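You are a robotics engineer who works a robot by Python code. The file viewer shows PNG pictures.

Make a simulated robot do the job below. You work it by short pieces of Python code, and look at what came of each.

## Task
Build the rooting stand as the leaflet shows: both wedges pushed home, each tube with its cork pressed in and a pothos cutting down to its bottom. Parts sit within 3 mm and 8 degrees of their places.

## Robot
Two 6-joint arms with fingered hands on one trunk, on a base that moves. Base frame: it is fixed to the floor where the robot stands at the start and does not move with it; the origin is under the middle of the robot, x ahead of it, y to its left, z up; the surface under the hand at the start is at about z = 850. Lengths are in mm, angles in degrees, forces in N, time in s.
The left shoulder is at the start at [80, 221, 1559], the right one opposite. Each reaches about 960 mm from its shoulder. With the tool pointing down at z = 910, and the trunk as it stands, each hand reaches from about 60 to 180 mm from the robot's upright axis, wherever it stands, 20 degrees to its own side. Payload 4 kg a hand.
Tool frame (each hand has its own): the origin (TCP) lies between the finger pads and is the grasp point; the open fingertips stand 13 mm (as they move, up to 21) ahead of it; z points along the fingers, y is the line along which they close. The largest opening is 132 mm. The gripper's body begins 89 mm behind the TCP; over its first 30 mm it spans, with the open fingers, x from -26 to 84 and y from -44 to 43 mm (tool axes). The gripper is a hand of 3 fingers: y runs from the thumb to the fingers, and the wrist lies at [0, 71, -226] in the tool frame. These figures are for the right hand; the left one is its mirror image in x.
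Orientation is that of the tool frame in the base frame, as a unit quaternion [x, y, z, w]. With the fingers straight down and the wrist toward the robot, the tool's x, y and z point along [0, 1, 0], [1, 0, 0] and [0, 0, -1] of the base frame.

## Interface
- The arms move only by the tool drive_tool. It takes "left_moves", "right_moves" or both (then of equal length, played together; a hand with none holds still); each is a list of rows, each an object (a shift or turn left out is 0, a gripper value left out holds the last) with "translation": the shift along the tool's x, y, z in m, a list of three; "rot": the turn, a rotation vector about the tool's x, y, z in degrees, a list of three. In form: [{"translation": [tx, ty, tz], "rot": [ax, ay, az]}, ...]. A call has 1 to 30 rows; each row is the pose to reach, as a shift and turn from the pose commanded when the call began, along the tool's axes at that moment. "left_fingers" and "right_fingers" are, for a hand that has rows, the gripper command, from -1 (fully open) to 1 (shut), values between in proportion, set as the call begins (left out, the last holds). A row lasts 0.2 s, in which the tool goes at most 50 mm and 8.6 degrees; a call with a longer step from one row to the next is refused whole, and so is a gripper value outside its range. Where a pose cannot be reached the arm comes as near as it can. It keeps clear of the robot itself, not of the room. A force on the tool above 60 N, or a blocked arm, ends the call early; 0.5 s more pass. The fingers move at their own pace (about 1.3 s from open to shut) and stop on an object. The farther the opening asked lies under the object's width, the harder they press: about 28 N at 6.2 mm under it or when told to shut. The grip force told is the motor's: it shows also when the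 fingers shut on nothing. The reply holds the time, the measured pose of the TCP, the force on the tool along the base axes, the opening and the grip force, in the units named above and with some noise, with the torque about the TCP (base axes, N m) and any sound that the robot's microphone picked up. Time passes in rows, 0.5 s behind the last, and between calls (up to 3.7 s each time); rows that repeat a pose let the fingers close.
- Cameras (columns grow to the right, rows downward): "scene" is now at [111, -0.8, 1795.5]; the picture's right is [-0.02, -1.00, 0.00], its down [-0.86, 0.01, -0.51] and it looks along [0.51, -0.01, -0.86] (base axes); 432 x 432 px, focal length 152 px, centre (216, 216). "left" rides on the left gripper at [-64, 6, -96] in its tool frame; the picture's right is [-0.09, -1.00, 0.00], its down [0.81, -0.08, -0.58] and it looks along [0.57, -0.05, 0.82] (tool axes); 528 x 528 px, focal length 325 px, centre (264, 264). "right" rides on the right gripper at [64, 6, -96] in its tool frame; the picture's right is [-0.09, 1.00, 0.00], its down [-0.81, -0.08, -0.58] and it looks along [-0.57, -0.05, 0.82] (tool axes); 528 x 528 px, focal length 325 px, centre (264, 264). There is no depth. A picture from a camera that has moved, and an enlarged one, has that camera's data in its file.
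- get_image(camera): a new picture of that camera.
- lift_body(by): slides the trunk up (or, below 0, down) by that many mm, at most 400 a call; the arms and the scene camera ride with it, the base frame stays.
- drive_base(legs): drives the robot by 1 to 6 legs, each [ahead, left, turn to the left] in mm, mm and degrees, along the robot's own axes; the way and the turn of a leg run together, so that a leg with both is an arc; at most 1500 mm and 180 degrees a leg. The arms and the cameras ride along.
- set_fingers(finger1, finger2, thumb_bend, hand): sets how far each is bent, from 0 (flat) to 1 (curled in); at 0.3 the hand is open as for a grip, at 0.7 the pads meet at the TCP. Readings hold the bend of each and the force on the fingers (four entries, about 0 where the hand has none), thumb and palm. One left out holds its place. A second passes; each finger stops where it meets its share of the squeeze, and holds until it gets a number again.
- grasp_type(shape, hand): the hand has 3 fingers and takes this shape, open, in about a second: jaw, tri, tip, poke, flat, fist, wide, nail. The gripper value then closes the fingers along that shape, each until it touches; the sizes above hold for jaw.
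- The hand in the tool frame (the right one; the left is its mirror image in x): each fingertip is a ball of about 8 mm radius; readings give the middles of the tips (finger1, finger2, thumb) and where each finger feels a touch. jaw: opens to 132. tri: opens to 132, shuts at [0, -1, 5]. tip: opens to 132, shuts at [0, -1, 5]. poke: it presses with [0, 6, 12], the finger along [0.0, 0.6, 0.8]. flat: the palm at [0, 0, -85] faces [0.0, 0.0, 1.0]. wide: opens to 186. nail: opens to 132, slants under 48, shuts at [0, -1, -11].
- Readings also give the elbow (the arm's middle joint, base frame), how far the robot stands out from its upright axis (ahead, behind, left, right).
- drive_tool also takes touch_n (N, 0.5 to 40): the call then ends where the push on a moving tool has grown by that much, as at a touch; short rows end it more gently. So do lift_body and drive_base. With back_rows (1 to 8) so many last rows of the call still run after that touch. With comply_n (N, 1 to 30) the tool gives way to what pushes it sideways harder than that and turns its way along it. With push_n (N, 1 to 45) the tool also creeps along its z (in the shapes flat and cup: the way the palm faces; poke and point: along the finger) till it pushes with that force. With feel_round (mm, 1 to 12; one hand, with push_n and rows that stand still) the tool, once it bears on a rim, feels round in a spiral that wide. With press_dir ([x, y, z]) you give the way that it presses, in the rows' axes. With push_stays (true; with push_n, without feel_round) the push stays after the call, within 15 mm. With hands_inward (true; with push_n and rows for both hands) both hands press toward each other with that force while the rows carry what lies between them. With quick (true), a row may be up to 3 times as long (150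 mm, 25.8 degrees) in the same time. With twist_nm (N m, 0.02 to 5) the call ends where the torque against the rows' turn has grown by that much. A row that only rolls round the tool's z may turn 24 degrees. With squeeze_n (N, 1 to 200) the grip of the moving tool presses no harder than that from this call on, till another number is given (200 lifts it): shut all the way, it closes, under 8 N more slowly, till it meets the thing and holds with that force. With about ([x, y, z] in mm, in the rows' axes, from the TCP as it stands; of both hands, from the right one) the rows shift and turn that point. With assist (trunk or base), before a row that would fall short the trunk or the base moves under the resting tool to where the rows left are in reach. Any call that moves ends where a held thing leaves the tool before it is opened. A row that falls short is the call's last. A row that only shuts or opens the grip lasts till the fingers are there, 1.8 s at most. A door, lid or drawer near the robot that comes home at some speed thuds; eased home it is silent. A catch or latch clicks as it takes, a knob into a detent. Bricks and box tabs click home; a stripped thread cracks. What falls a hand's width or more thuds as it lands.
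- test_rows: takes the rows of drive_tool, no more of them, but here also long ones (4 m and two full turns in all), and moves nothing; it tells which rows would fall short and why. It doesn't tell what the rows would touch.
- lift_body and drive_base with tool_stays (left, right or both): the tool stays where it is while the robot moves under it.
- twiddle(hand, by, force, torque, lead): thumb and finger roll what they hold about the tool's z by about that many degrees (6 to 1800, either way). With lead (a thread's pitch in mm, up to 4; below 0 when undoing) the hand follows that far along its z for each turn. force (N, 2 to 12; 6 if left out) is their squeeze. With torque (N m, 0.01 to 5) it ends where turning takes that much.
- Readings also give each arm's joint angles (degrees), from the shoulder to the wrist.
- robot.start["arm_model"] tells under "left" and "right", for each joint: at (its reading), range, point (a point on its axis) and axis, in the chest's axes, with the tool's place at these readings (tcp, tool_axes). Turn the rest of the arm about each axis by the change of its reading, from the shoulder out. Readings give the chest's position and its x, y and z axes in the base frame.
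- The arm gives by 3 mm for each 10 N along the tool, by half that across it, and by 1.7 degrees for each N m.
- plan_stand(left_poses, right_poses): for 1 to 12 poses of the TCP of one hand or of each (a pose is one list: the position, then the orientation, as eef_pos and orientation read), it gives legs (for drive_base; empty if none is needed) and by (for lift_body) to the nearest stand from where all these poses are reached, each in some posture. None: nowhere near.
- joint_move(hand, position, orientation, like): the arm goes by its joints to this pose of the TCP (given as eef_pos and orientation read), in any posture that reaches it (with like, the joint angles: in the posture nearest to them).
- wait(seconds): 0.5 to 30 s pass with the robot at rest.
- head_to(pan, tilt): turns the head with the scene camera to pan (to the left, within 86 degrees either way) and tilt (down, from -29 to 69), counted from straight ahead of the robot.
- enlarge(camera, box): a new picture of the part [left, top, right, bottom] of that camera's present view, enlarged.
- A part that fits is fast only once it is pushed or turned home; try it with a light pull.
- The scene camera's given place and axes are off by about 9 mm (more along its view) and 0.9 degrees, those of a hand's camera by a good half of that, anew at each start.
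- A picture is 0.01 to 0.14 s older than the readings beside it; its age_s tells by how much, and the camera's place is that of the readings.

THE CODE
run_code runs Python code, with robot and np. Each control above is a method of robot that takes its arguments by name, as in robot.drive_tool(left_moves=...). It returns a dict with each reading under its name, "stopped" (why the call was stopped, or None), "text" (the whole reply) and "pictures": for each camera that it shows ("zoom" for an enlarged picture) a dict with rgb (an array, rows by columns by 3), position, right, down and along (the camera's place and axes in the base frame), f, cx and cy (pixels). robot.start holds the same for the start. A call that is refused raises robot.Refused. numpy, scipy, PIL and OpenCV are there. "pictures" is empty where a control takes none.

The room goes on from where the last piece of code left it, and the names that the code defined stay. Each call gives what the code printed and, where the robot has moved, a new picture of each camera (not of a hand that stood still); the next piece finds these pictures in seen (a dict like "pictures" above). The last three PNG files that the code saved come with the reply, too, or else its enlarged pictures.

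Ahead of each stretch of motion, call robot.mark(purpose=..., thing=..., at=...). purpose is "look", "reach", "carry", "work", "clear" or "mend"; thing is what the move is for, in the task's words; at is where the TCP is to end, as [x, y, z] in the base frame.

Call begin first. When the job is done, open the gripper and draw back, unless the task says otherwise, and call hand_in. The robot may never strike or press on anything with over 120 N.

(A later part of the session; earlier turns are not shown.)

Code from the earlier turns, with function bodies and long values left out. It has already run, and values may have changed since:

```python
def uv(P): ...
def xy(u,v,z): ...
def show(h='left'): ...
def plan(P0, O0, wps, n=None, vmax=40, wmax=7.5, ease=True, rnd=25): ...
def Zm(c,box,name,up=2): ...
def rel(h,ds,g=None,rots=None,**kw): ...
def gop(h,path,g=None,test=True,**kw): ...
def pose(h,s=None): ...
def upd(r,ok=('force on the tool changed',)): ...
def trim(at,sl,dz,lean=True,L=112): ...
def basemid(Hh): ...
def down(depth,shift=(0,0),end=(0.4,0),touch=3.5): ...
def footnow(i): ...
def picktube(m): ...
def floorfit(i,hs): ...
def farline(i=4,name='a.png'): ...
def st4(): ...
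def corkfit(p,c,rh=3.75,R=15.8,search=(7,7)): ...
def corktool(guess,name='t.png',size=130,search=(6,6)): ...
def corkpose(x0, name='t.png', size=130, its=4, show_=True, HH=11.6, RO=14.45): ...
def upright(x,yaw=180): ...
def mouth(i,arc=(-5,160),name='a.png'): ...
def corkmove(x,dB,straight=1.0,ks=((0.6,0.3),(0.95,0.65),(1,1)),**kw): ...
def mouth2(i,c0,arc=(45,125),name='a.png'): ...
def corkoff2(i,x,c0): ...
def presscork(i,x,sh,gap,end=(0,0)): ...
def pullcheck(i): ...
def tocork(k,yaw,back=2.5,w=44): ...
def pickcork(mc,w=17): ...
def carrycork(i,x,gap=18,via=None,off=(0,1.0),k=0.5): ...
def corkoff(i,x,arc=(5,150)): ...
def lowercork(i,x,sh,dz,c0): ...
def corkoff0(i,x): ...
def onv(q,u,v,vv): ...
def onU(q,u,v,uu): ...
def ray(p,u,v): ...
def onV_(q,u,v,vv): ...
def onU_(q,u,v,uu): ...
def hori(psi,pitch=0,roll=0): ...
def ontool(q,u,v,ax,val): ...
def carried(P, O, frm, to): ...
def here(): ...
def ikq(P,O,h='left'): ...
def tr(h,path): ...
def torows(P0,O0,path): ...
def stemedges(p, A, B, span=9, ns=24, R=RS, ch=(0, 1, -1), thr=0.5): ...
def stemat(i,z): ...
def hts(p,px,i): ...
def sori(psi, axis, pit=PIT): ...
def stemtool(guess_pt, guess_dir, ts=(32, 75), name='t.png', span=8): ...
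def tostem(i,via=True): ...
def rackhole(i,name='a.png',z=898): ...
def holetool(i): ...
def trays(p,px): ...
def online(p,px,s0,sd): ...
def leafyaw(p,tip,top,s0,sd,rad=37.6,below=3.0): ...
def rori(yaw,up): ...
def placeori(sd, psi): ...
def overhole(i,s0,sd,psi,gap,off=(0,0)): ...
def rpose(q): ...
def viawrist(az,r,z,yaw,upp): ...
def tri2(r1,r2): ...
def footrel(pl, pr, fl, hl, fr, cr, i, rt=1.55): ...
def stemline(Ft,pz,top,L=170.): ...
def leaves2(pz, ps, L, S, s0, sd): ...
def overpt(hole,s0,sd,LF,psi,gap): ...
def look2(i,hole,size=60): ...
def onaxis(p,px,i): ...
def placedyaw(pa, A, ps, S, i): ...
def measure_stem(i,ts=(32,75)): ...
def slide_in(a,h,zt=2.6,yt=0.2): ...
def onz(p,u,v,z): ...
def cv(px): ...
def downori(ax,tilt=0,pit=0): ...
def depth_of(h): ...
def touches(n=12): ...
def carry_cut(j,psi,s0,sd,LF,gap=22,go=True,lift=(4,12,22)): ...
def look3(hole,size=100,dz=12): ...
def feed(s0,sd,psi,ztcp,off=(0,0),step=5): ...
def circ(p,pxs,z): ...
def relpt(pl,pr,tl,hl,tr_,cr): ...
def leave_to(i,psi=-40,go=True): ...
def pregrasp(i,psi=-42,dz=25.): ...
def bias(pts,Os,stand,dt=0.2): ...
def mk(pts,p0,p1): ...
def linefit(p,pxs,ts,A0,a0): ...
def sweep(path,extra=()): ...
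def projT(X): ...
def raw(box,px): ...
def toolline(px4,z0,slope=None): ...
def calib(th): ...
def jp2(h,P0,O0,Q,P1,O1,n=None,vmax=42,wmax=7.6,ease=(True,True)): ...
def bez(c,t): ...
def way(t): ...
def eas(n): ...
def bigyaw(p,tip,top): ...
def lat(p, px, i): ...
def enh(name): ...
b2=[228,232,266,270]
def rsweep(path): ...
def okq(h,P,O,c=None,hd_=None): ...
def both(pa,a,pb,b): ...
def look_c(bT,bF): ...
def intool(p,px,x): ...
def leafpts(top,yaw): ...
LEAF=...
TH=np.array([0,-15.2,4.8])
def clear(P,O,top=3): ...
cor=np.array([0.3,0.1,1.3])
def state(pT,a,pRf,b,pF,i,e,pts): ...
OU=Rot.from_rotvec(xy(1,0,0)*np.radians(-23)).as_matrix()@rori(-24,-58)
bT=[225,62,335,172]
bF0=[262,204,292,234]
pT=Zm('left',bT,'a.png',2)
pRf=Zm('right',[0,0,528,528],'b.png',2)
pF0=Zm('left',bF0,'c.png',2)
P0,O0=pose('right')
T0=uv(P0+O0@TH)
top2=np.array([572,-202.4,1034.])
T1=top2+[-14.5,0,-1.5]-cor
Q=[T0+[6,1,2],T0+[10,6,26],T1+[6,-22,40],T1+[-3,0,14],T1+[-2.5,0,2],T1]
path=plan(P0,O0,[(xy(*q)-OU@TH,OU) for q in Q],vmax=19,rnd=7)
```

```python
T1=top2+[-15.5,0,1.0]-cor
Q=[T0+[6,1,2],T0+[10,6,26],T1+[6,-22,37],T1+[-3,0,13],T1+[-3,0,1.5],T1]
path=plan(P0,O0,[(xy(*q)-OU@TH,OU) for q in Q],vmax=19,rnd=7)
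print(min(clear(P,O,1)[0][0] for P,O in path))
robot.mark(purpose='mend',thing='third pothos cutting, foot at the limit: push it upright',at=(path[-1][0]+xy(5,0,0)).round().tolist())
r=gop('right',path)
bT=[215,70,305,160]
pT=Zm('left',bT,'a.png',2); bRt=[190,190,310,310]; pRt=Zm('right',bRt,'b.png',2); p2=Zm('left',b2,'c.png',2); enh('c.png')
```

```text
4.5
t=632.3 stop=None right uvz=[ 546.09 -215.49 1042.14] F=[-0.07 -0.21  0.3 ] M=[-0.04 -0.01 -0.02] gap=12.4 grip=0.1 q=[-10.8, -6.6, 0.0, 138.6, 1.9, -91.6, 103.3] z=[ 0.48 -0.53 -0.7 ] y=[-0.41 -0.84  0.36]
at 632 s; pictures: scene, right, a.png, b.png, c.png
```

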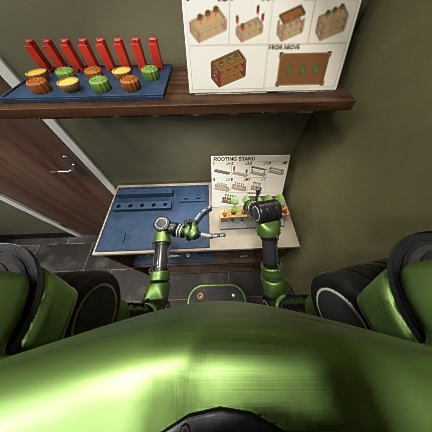

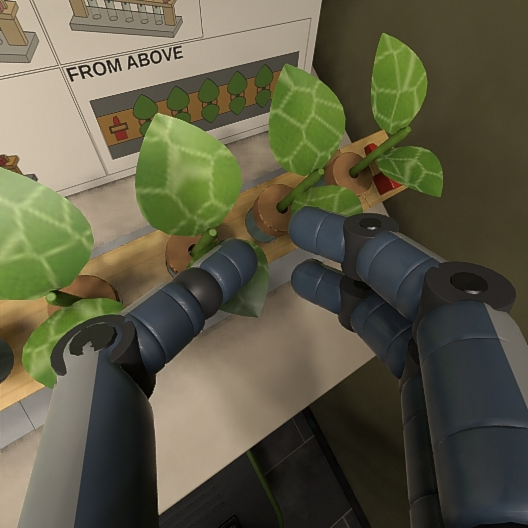

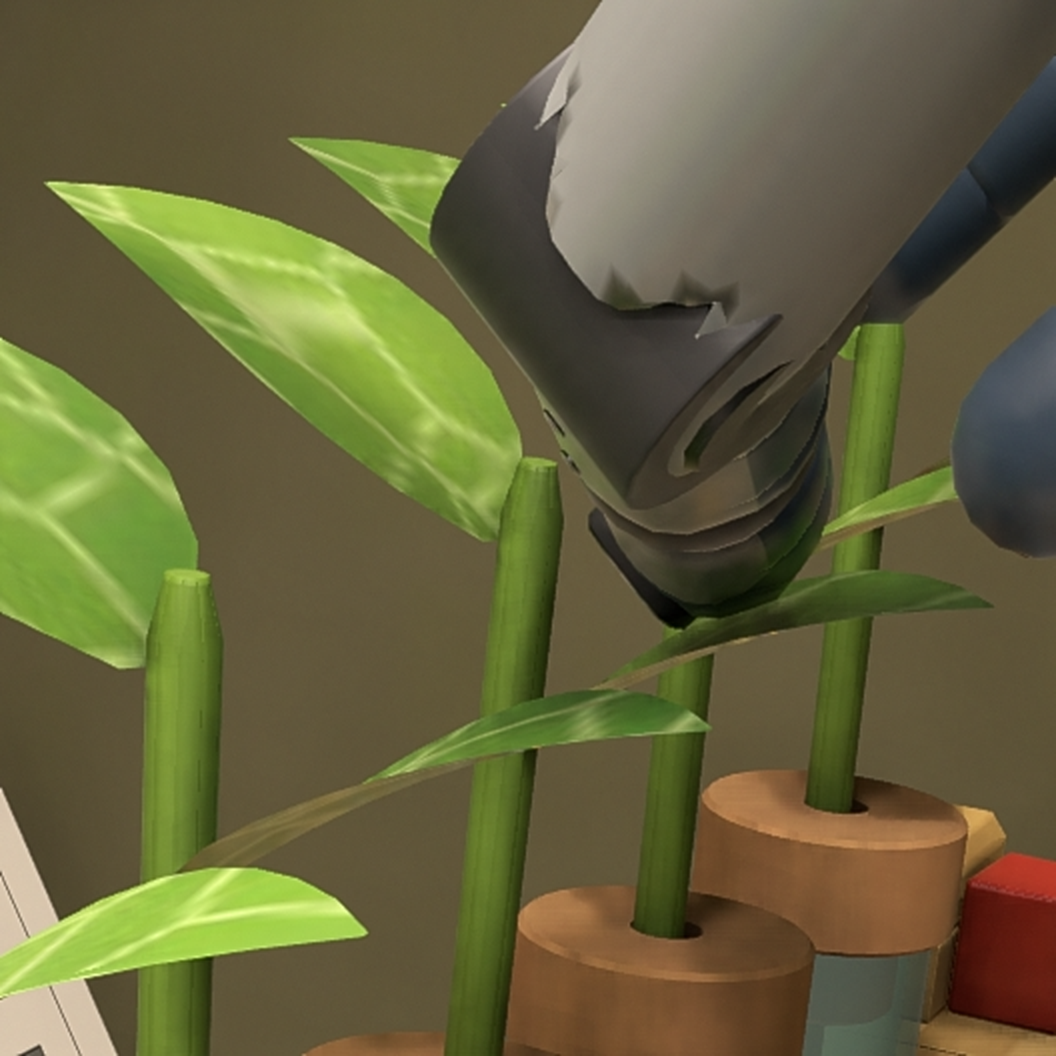

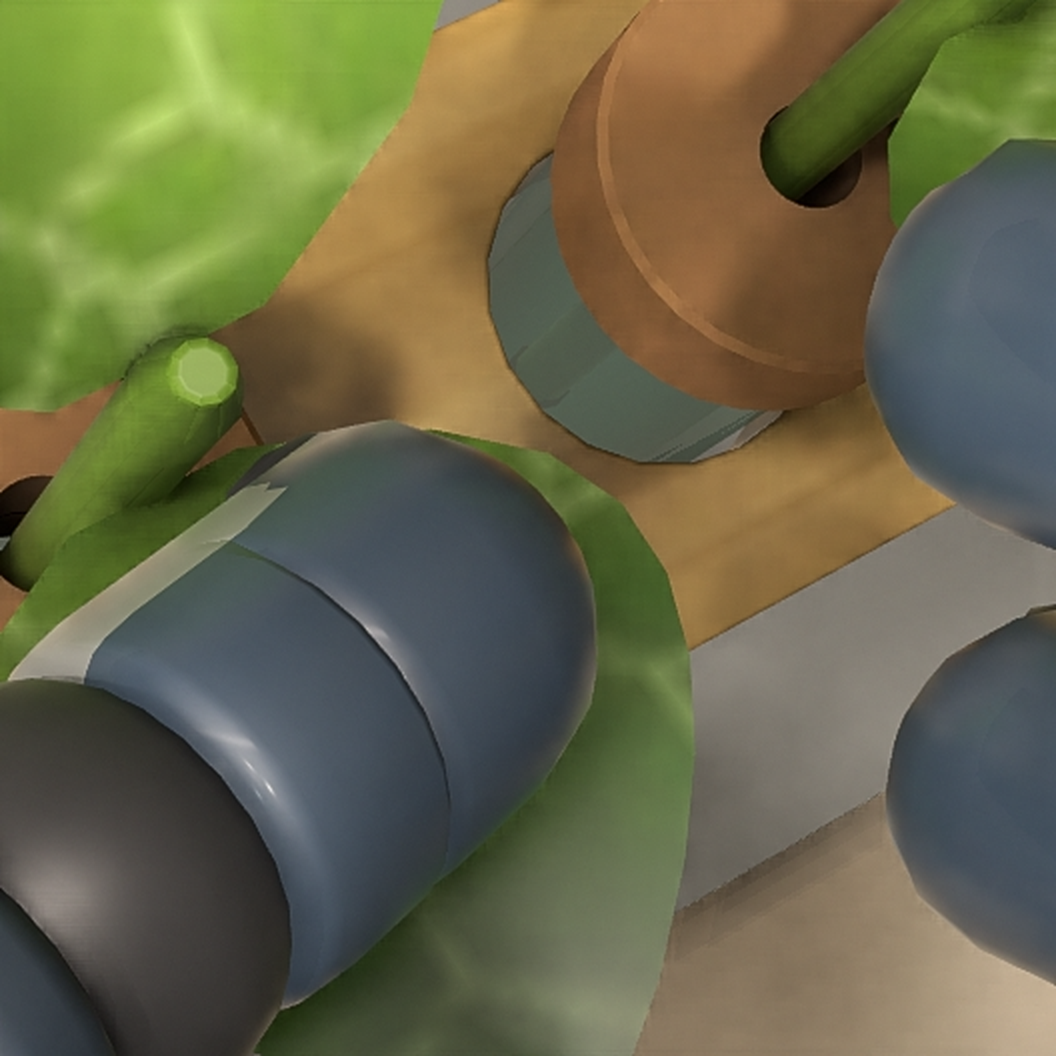

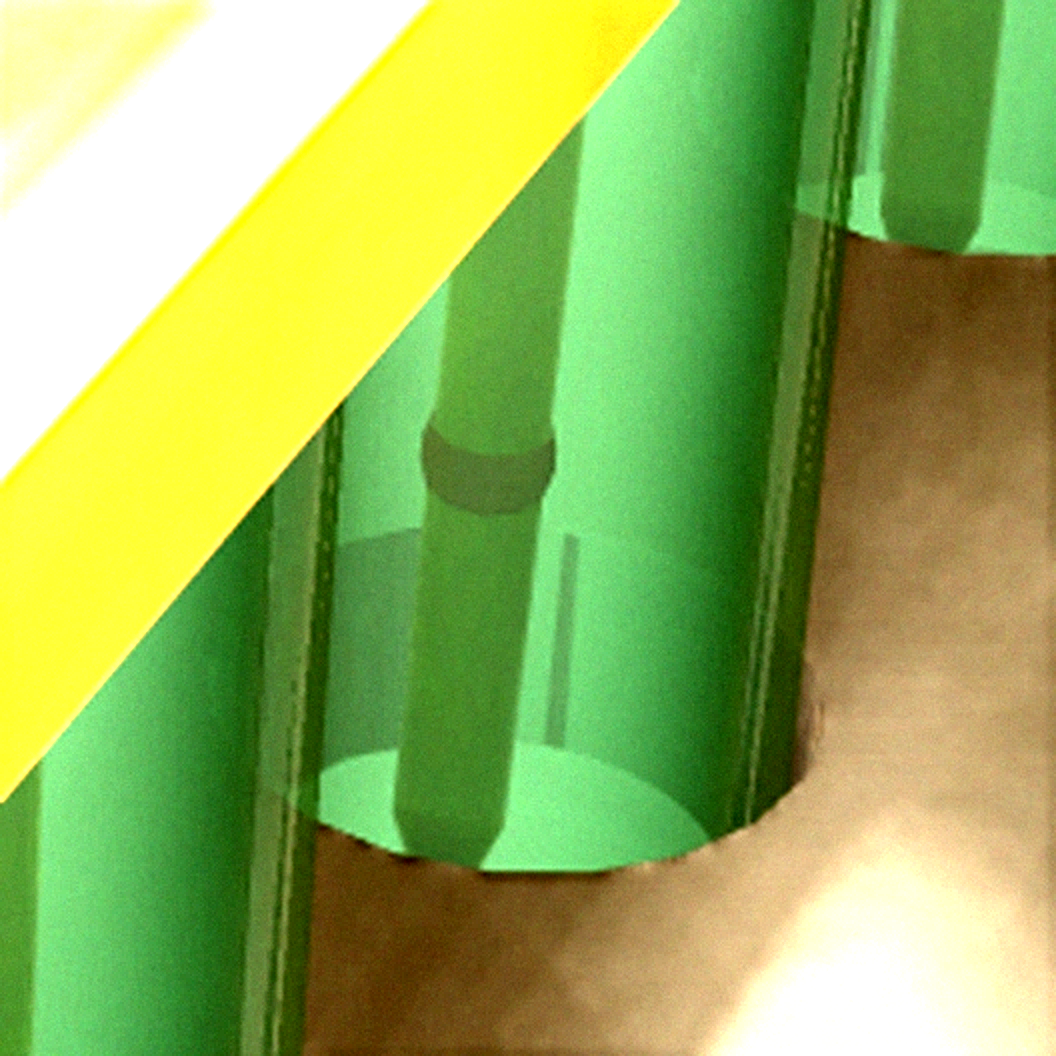

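```python
r=rel('right',[(1.6,0.2,0.6),(3.2,0.4,0.9),(4.5,0.5,1.0)])
pT=Zm('left',bT,'a.png',2); pRt=Zm('right',bRt,'b.png',2); p2=Zm('left',b2,'c.png',2); enh('c.png')
```

```text
t=633.4 stop=None right uvz=[ 553.37 -212.19 1044.03] F=[ 0.59  0.08 -0.2 ] M=[0.01 0.01 0.  ] gap=12.4 grip=0.0 q=[-11.2, -5.5, 0.0, 137.9, 1.6, -92.1, 103.5] z=[ 0.48 -0.53 -0.69] y=[-0.41 -0.84  0.36]
at 633 s; pictures: scene, right, a.png, b.png, c.png
```

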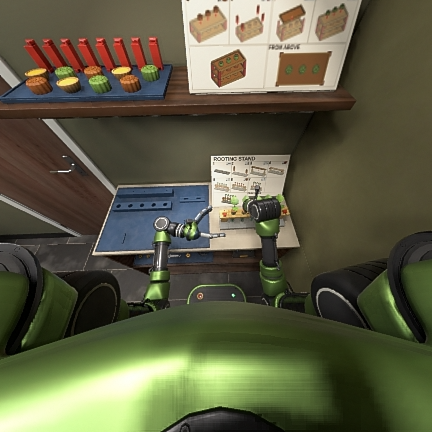

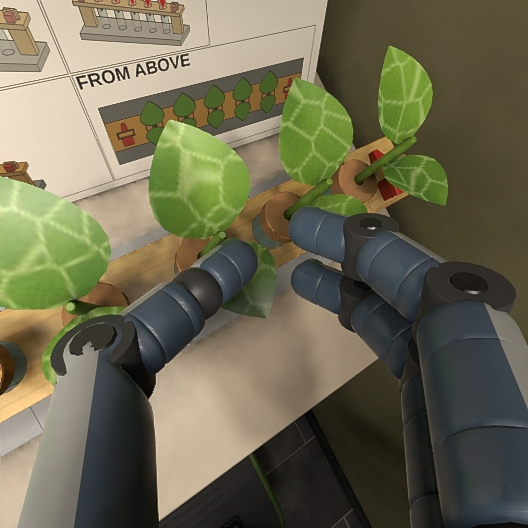

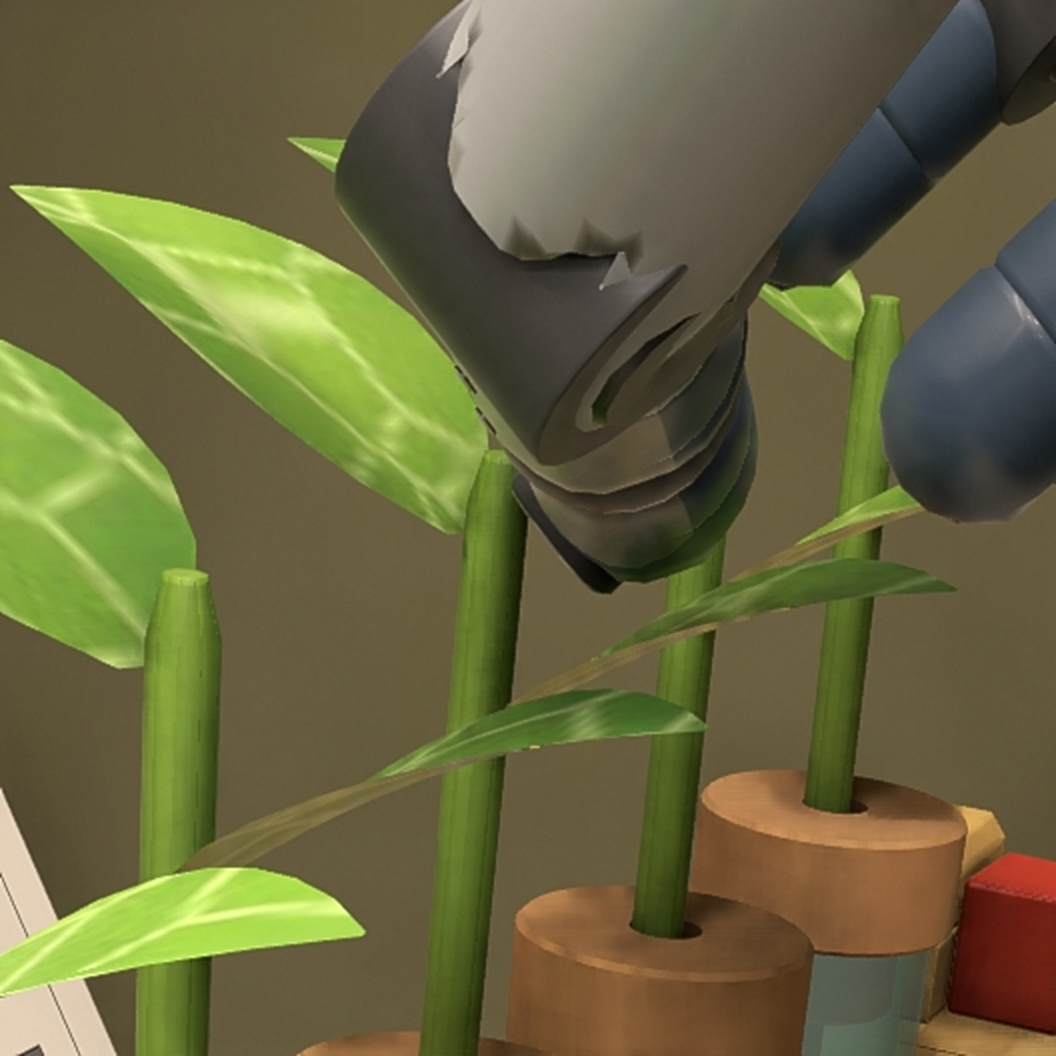

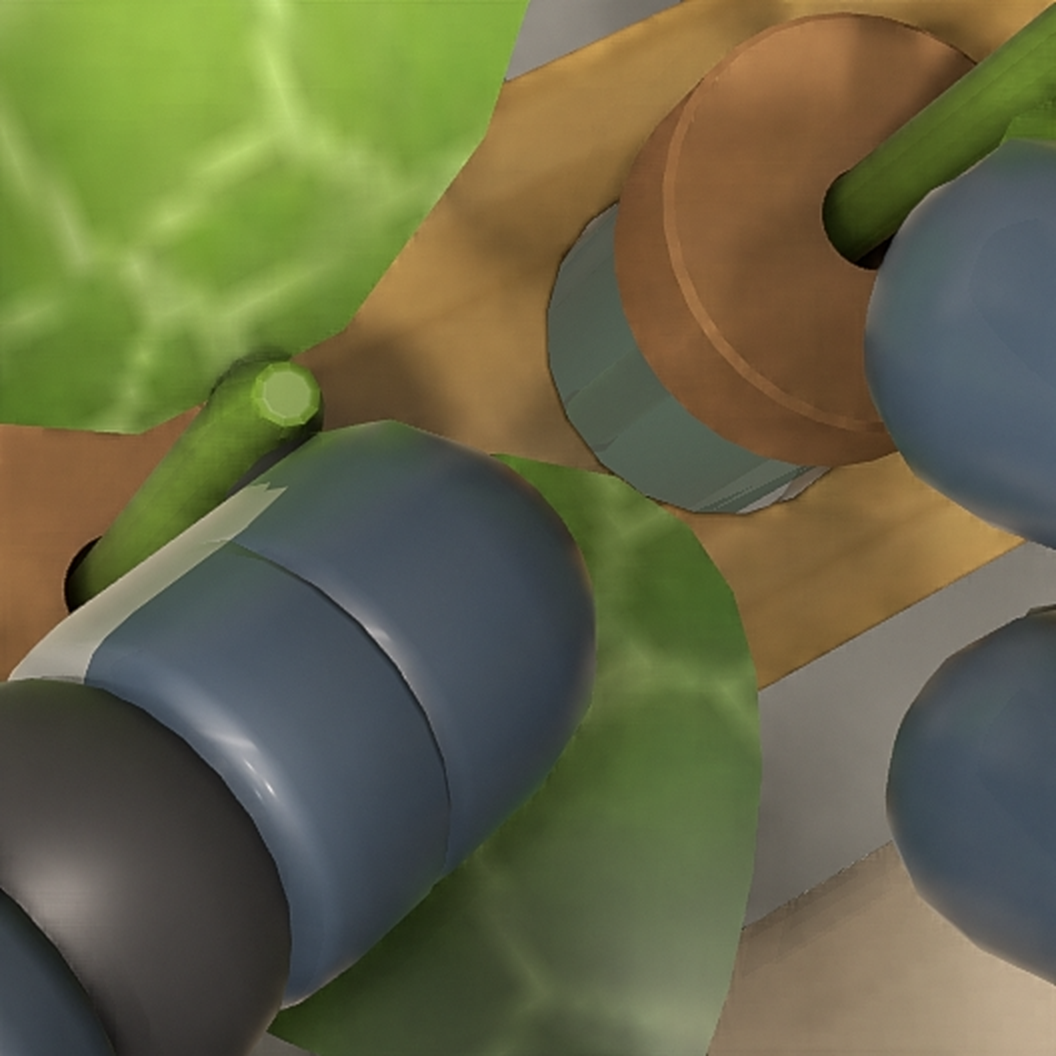

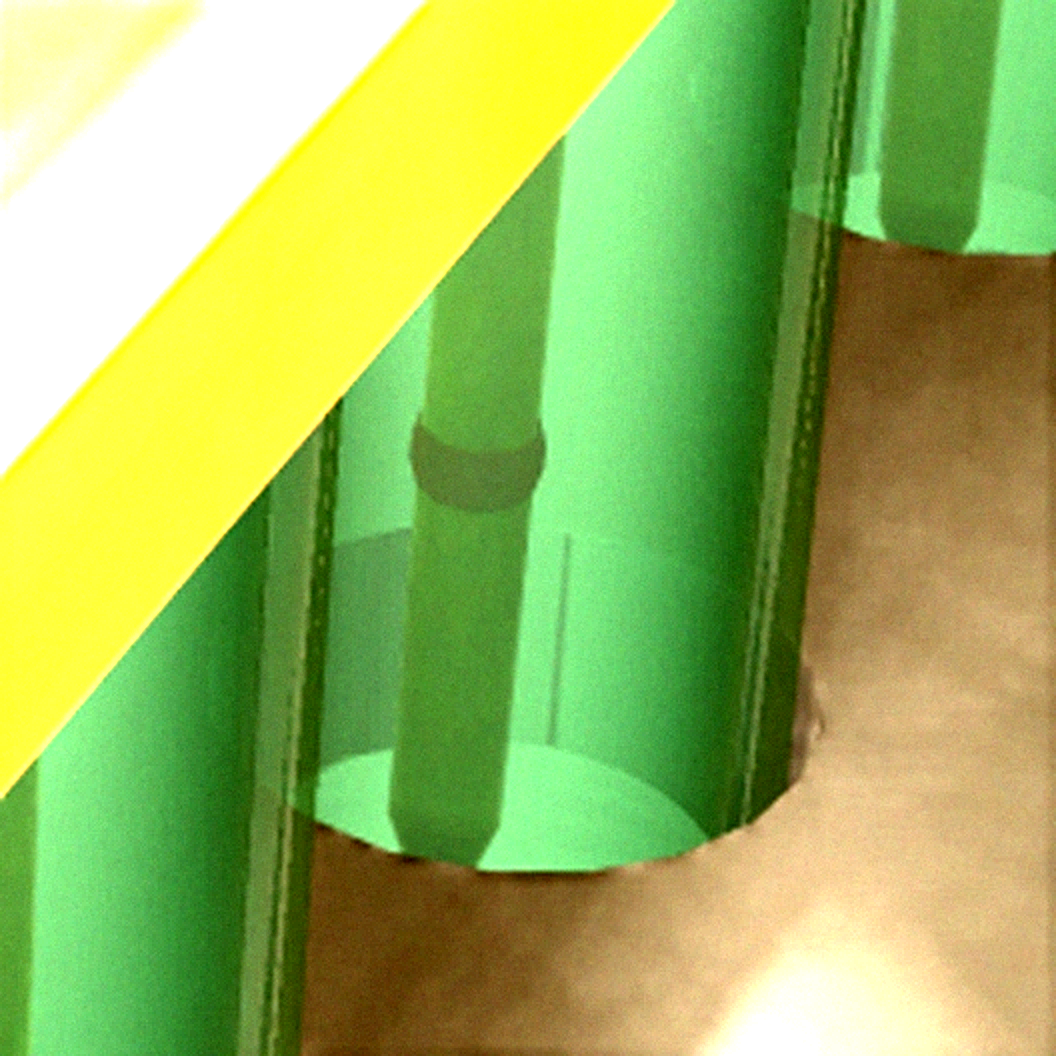

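```python
r=rel('right',[(0.8,0,0)])
pT=Zm('left',bT,'a.png',2); p2=Zm('left',b2,'c.png',2); enh('c.png')
```

```text
t=633.6 stop=None right uvz=[ 553.46 -212.17 1043.92] F=[-0.26  0.47  0.  ] M=[ 0.   -0.02  0.  ] gap=12.4 grip=0.1 q=[-11.2, -5.5, 0.0, 137.9, 1.6, -92.1, 103.6] z=[ 0.48 -0.53 -0.69] y=[-0.41 -0.84  0.36]
at 634 s; pictures: scene, a.png, c.png
```

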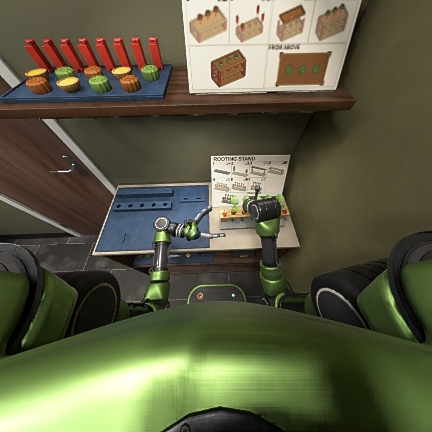

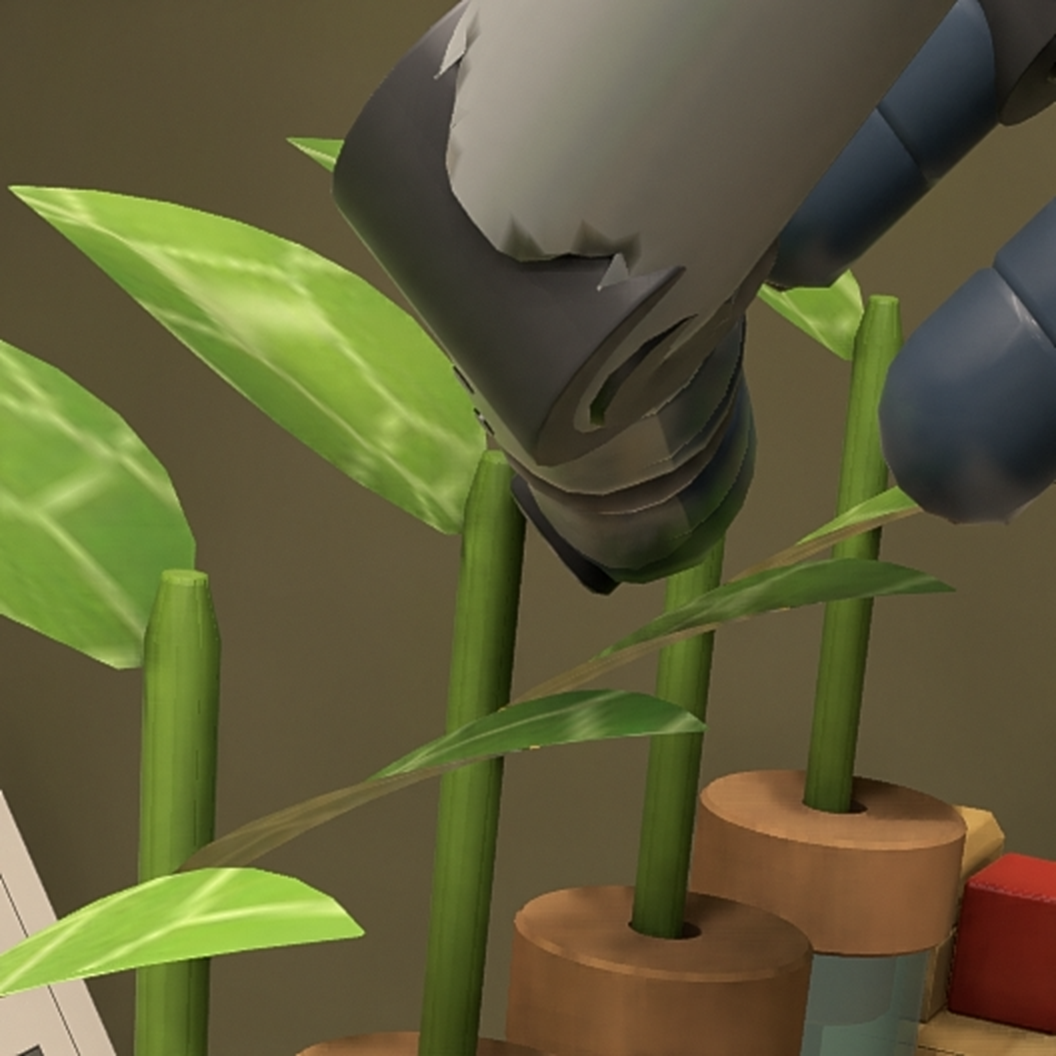

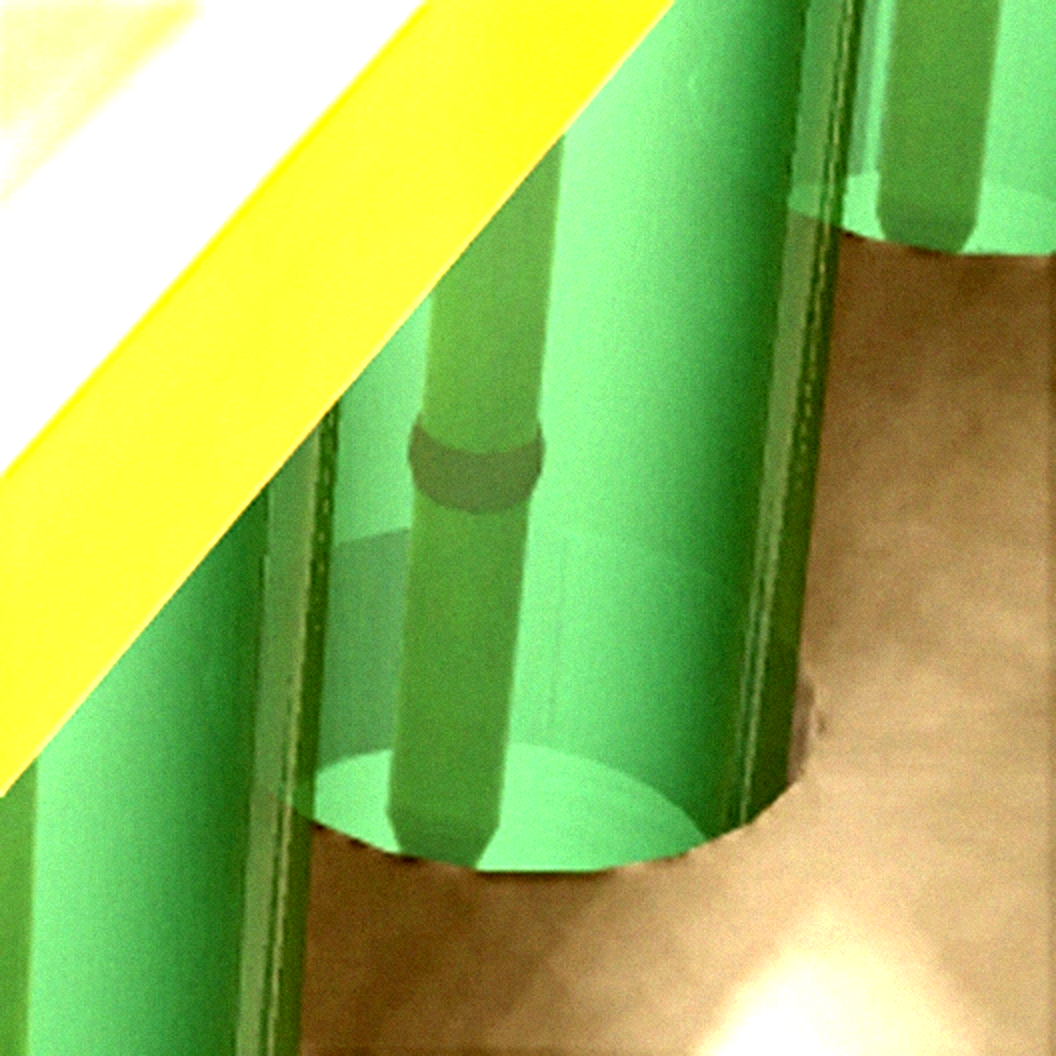

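```python
pT=Zm('left',bT,'a.png',2); p2=Zm('left',b2,'c.png',2); enh('c.png')
g_=robot.get_image(camera='right'); print({k:g_[k] for k in g_ if k in('time','right_eef_pos')}, uv(np.array(g_['pictures']['right']['position'])).round(2), uv(np.array(pRt['position'])).round(2))
```

```text
{} [ 554.02 -172.97 1152.6 ] [ 553.92 -172.98 1152.7 ]
at 634 s; pictures: a.png, c.png
```

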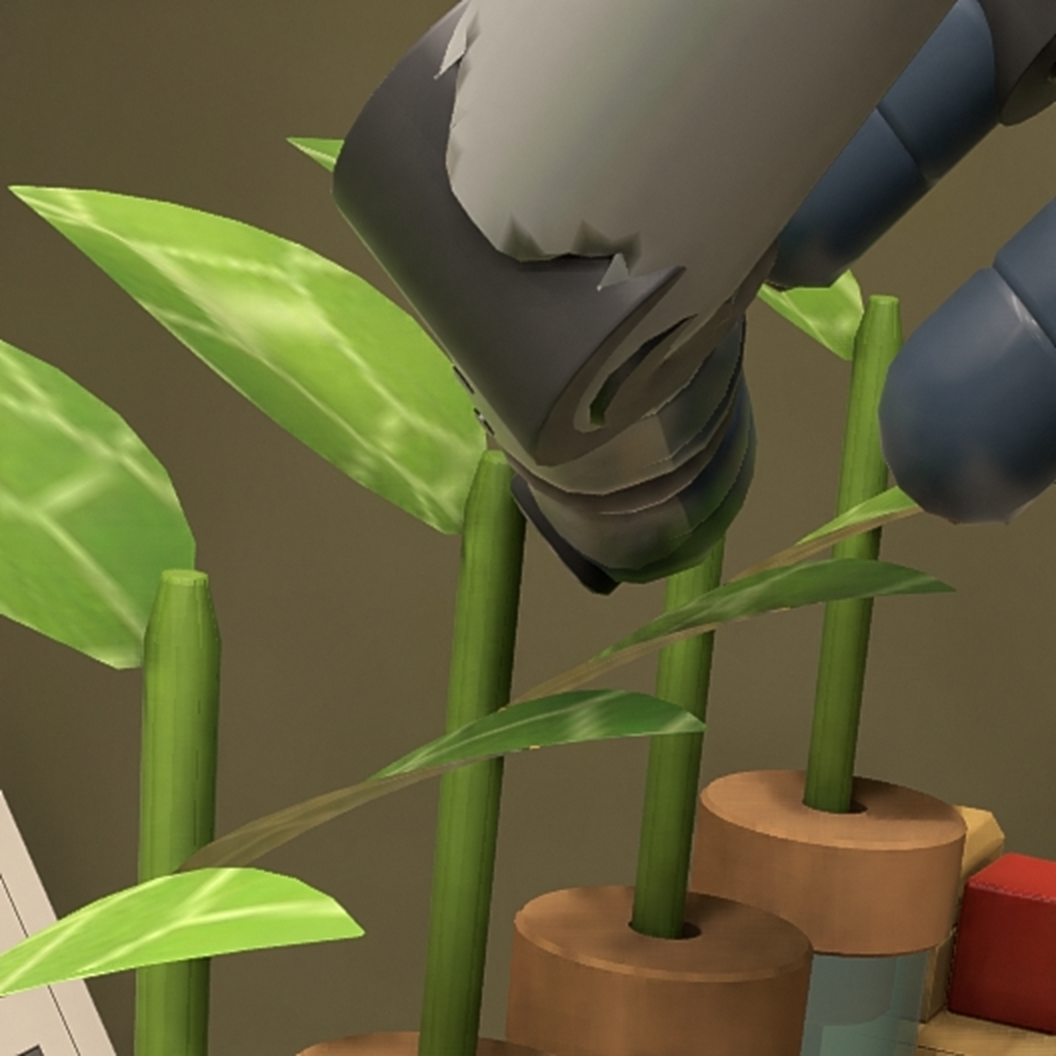

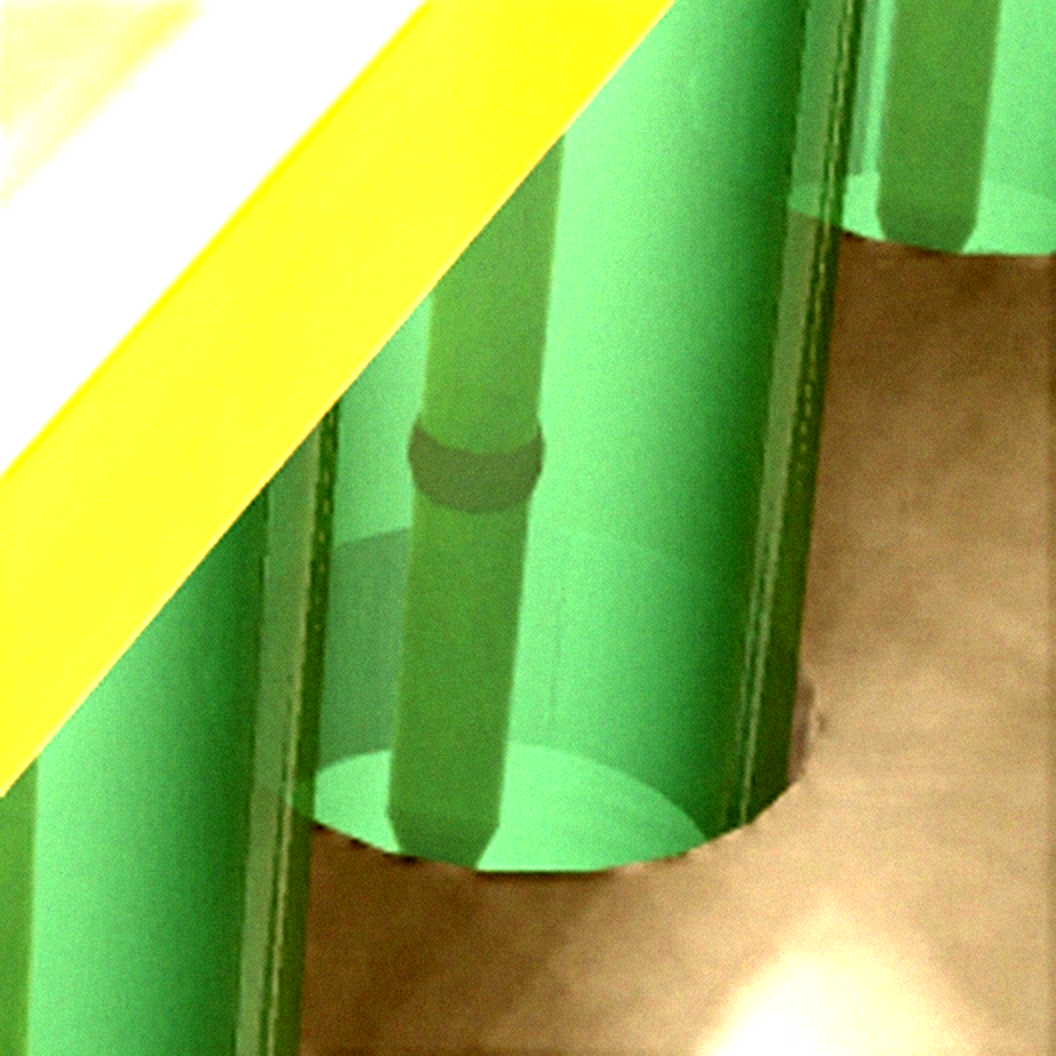

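```python
r=upd(robot.wait(seconds=0.5)); show('right')
pT=Zm('left',bT,'a.png',2); p2=Zm('left',b2,'c.png',2); enh('c.png')
```

```text
t=634.2 stop=None right uvz=[ 553.55 -212.14 1044.32] F=[-0.58 -0.18  0.1 ] M=[ 0.01 -0.03  0.  ] gap=12.4 grip=0.1 q=[-11.2, -5.5, 0.0, 137.9, 1.6, -92.2, 103.6] z=[ 0.48 -0.53 -0.69] y=[-0.41 -0.84  0.36]
at 634 s; pictures: scene, a.png, c.png
```

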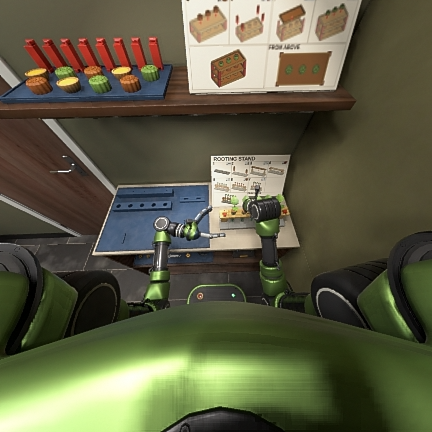

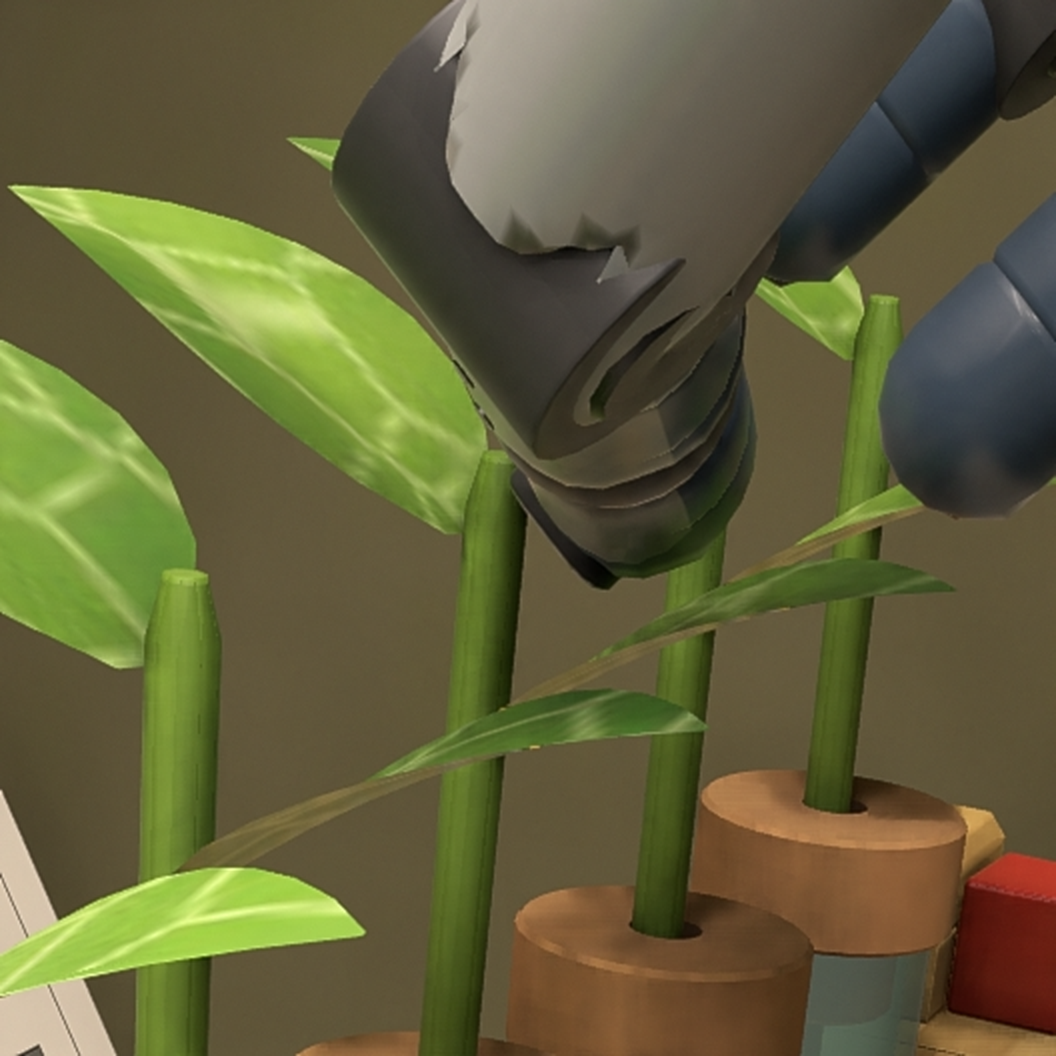

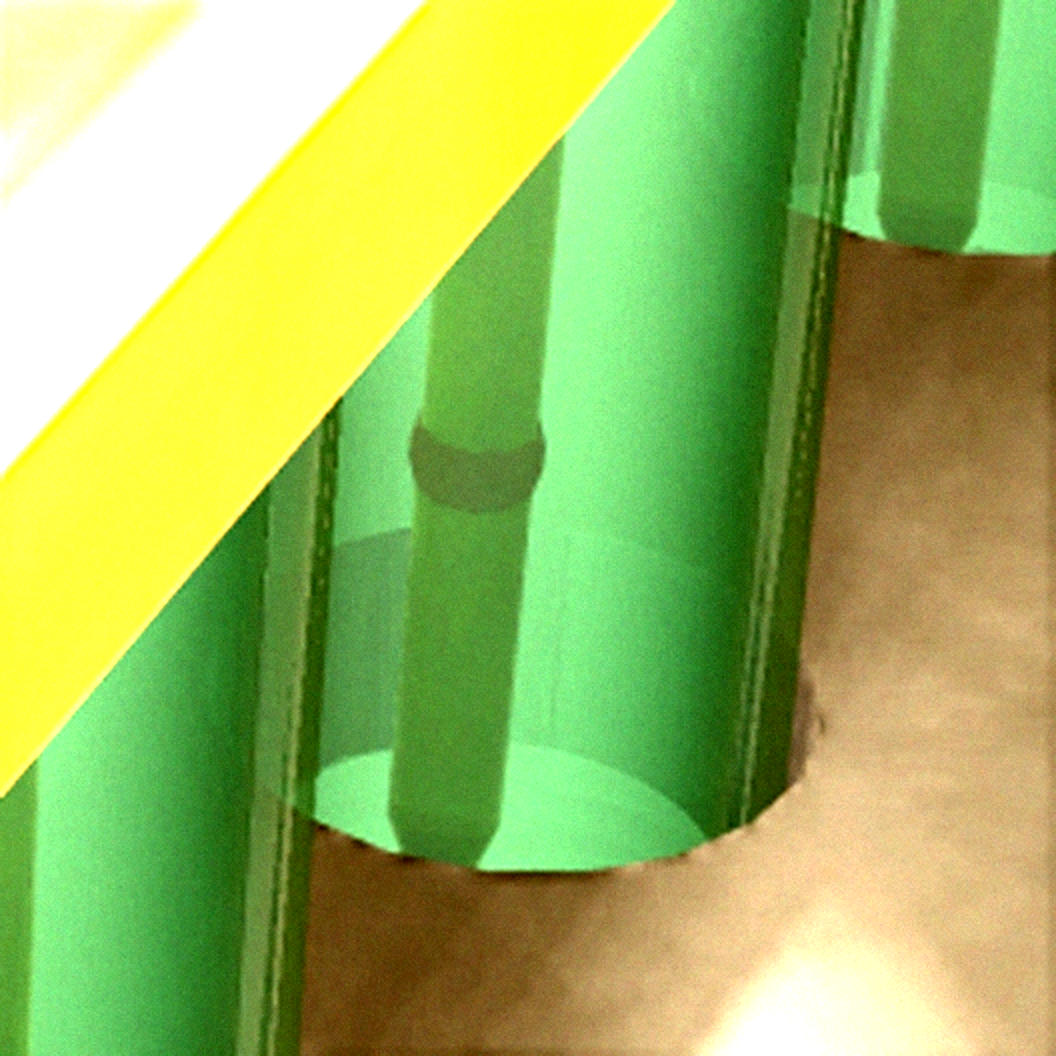

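```python
r=rel('right',[(1.1,0,-0.5)])
pT=Zm('left',bT,'a.png',2); p2=Zm('left',b2,'c.png',2); enh('c.png')
```

```text
t=634.8 stop=None right uvz=[ 554.13 -212.55 1044.24] F=[ 1.18  0.26 -0.1 ] M=[-0.04 -0.01 -0.03] gap=12.4 grip=0.1 q=[-11.2, -5.4, 0.0, 137.7, 1.6, -92.1, 103.5] z=[ 0.48 -0.53 -0.69] y=[-0.41 -0.84  0.36]
at 635 s; pictures: scene, a.png, c.png
```

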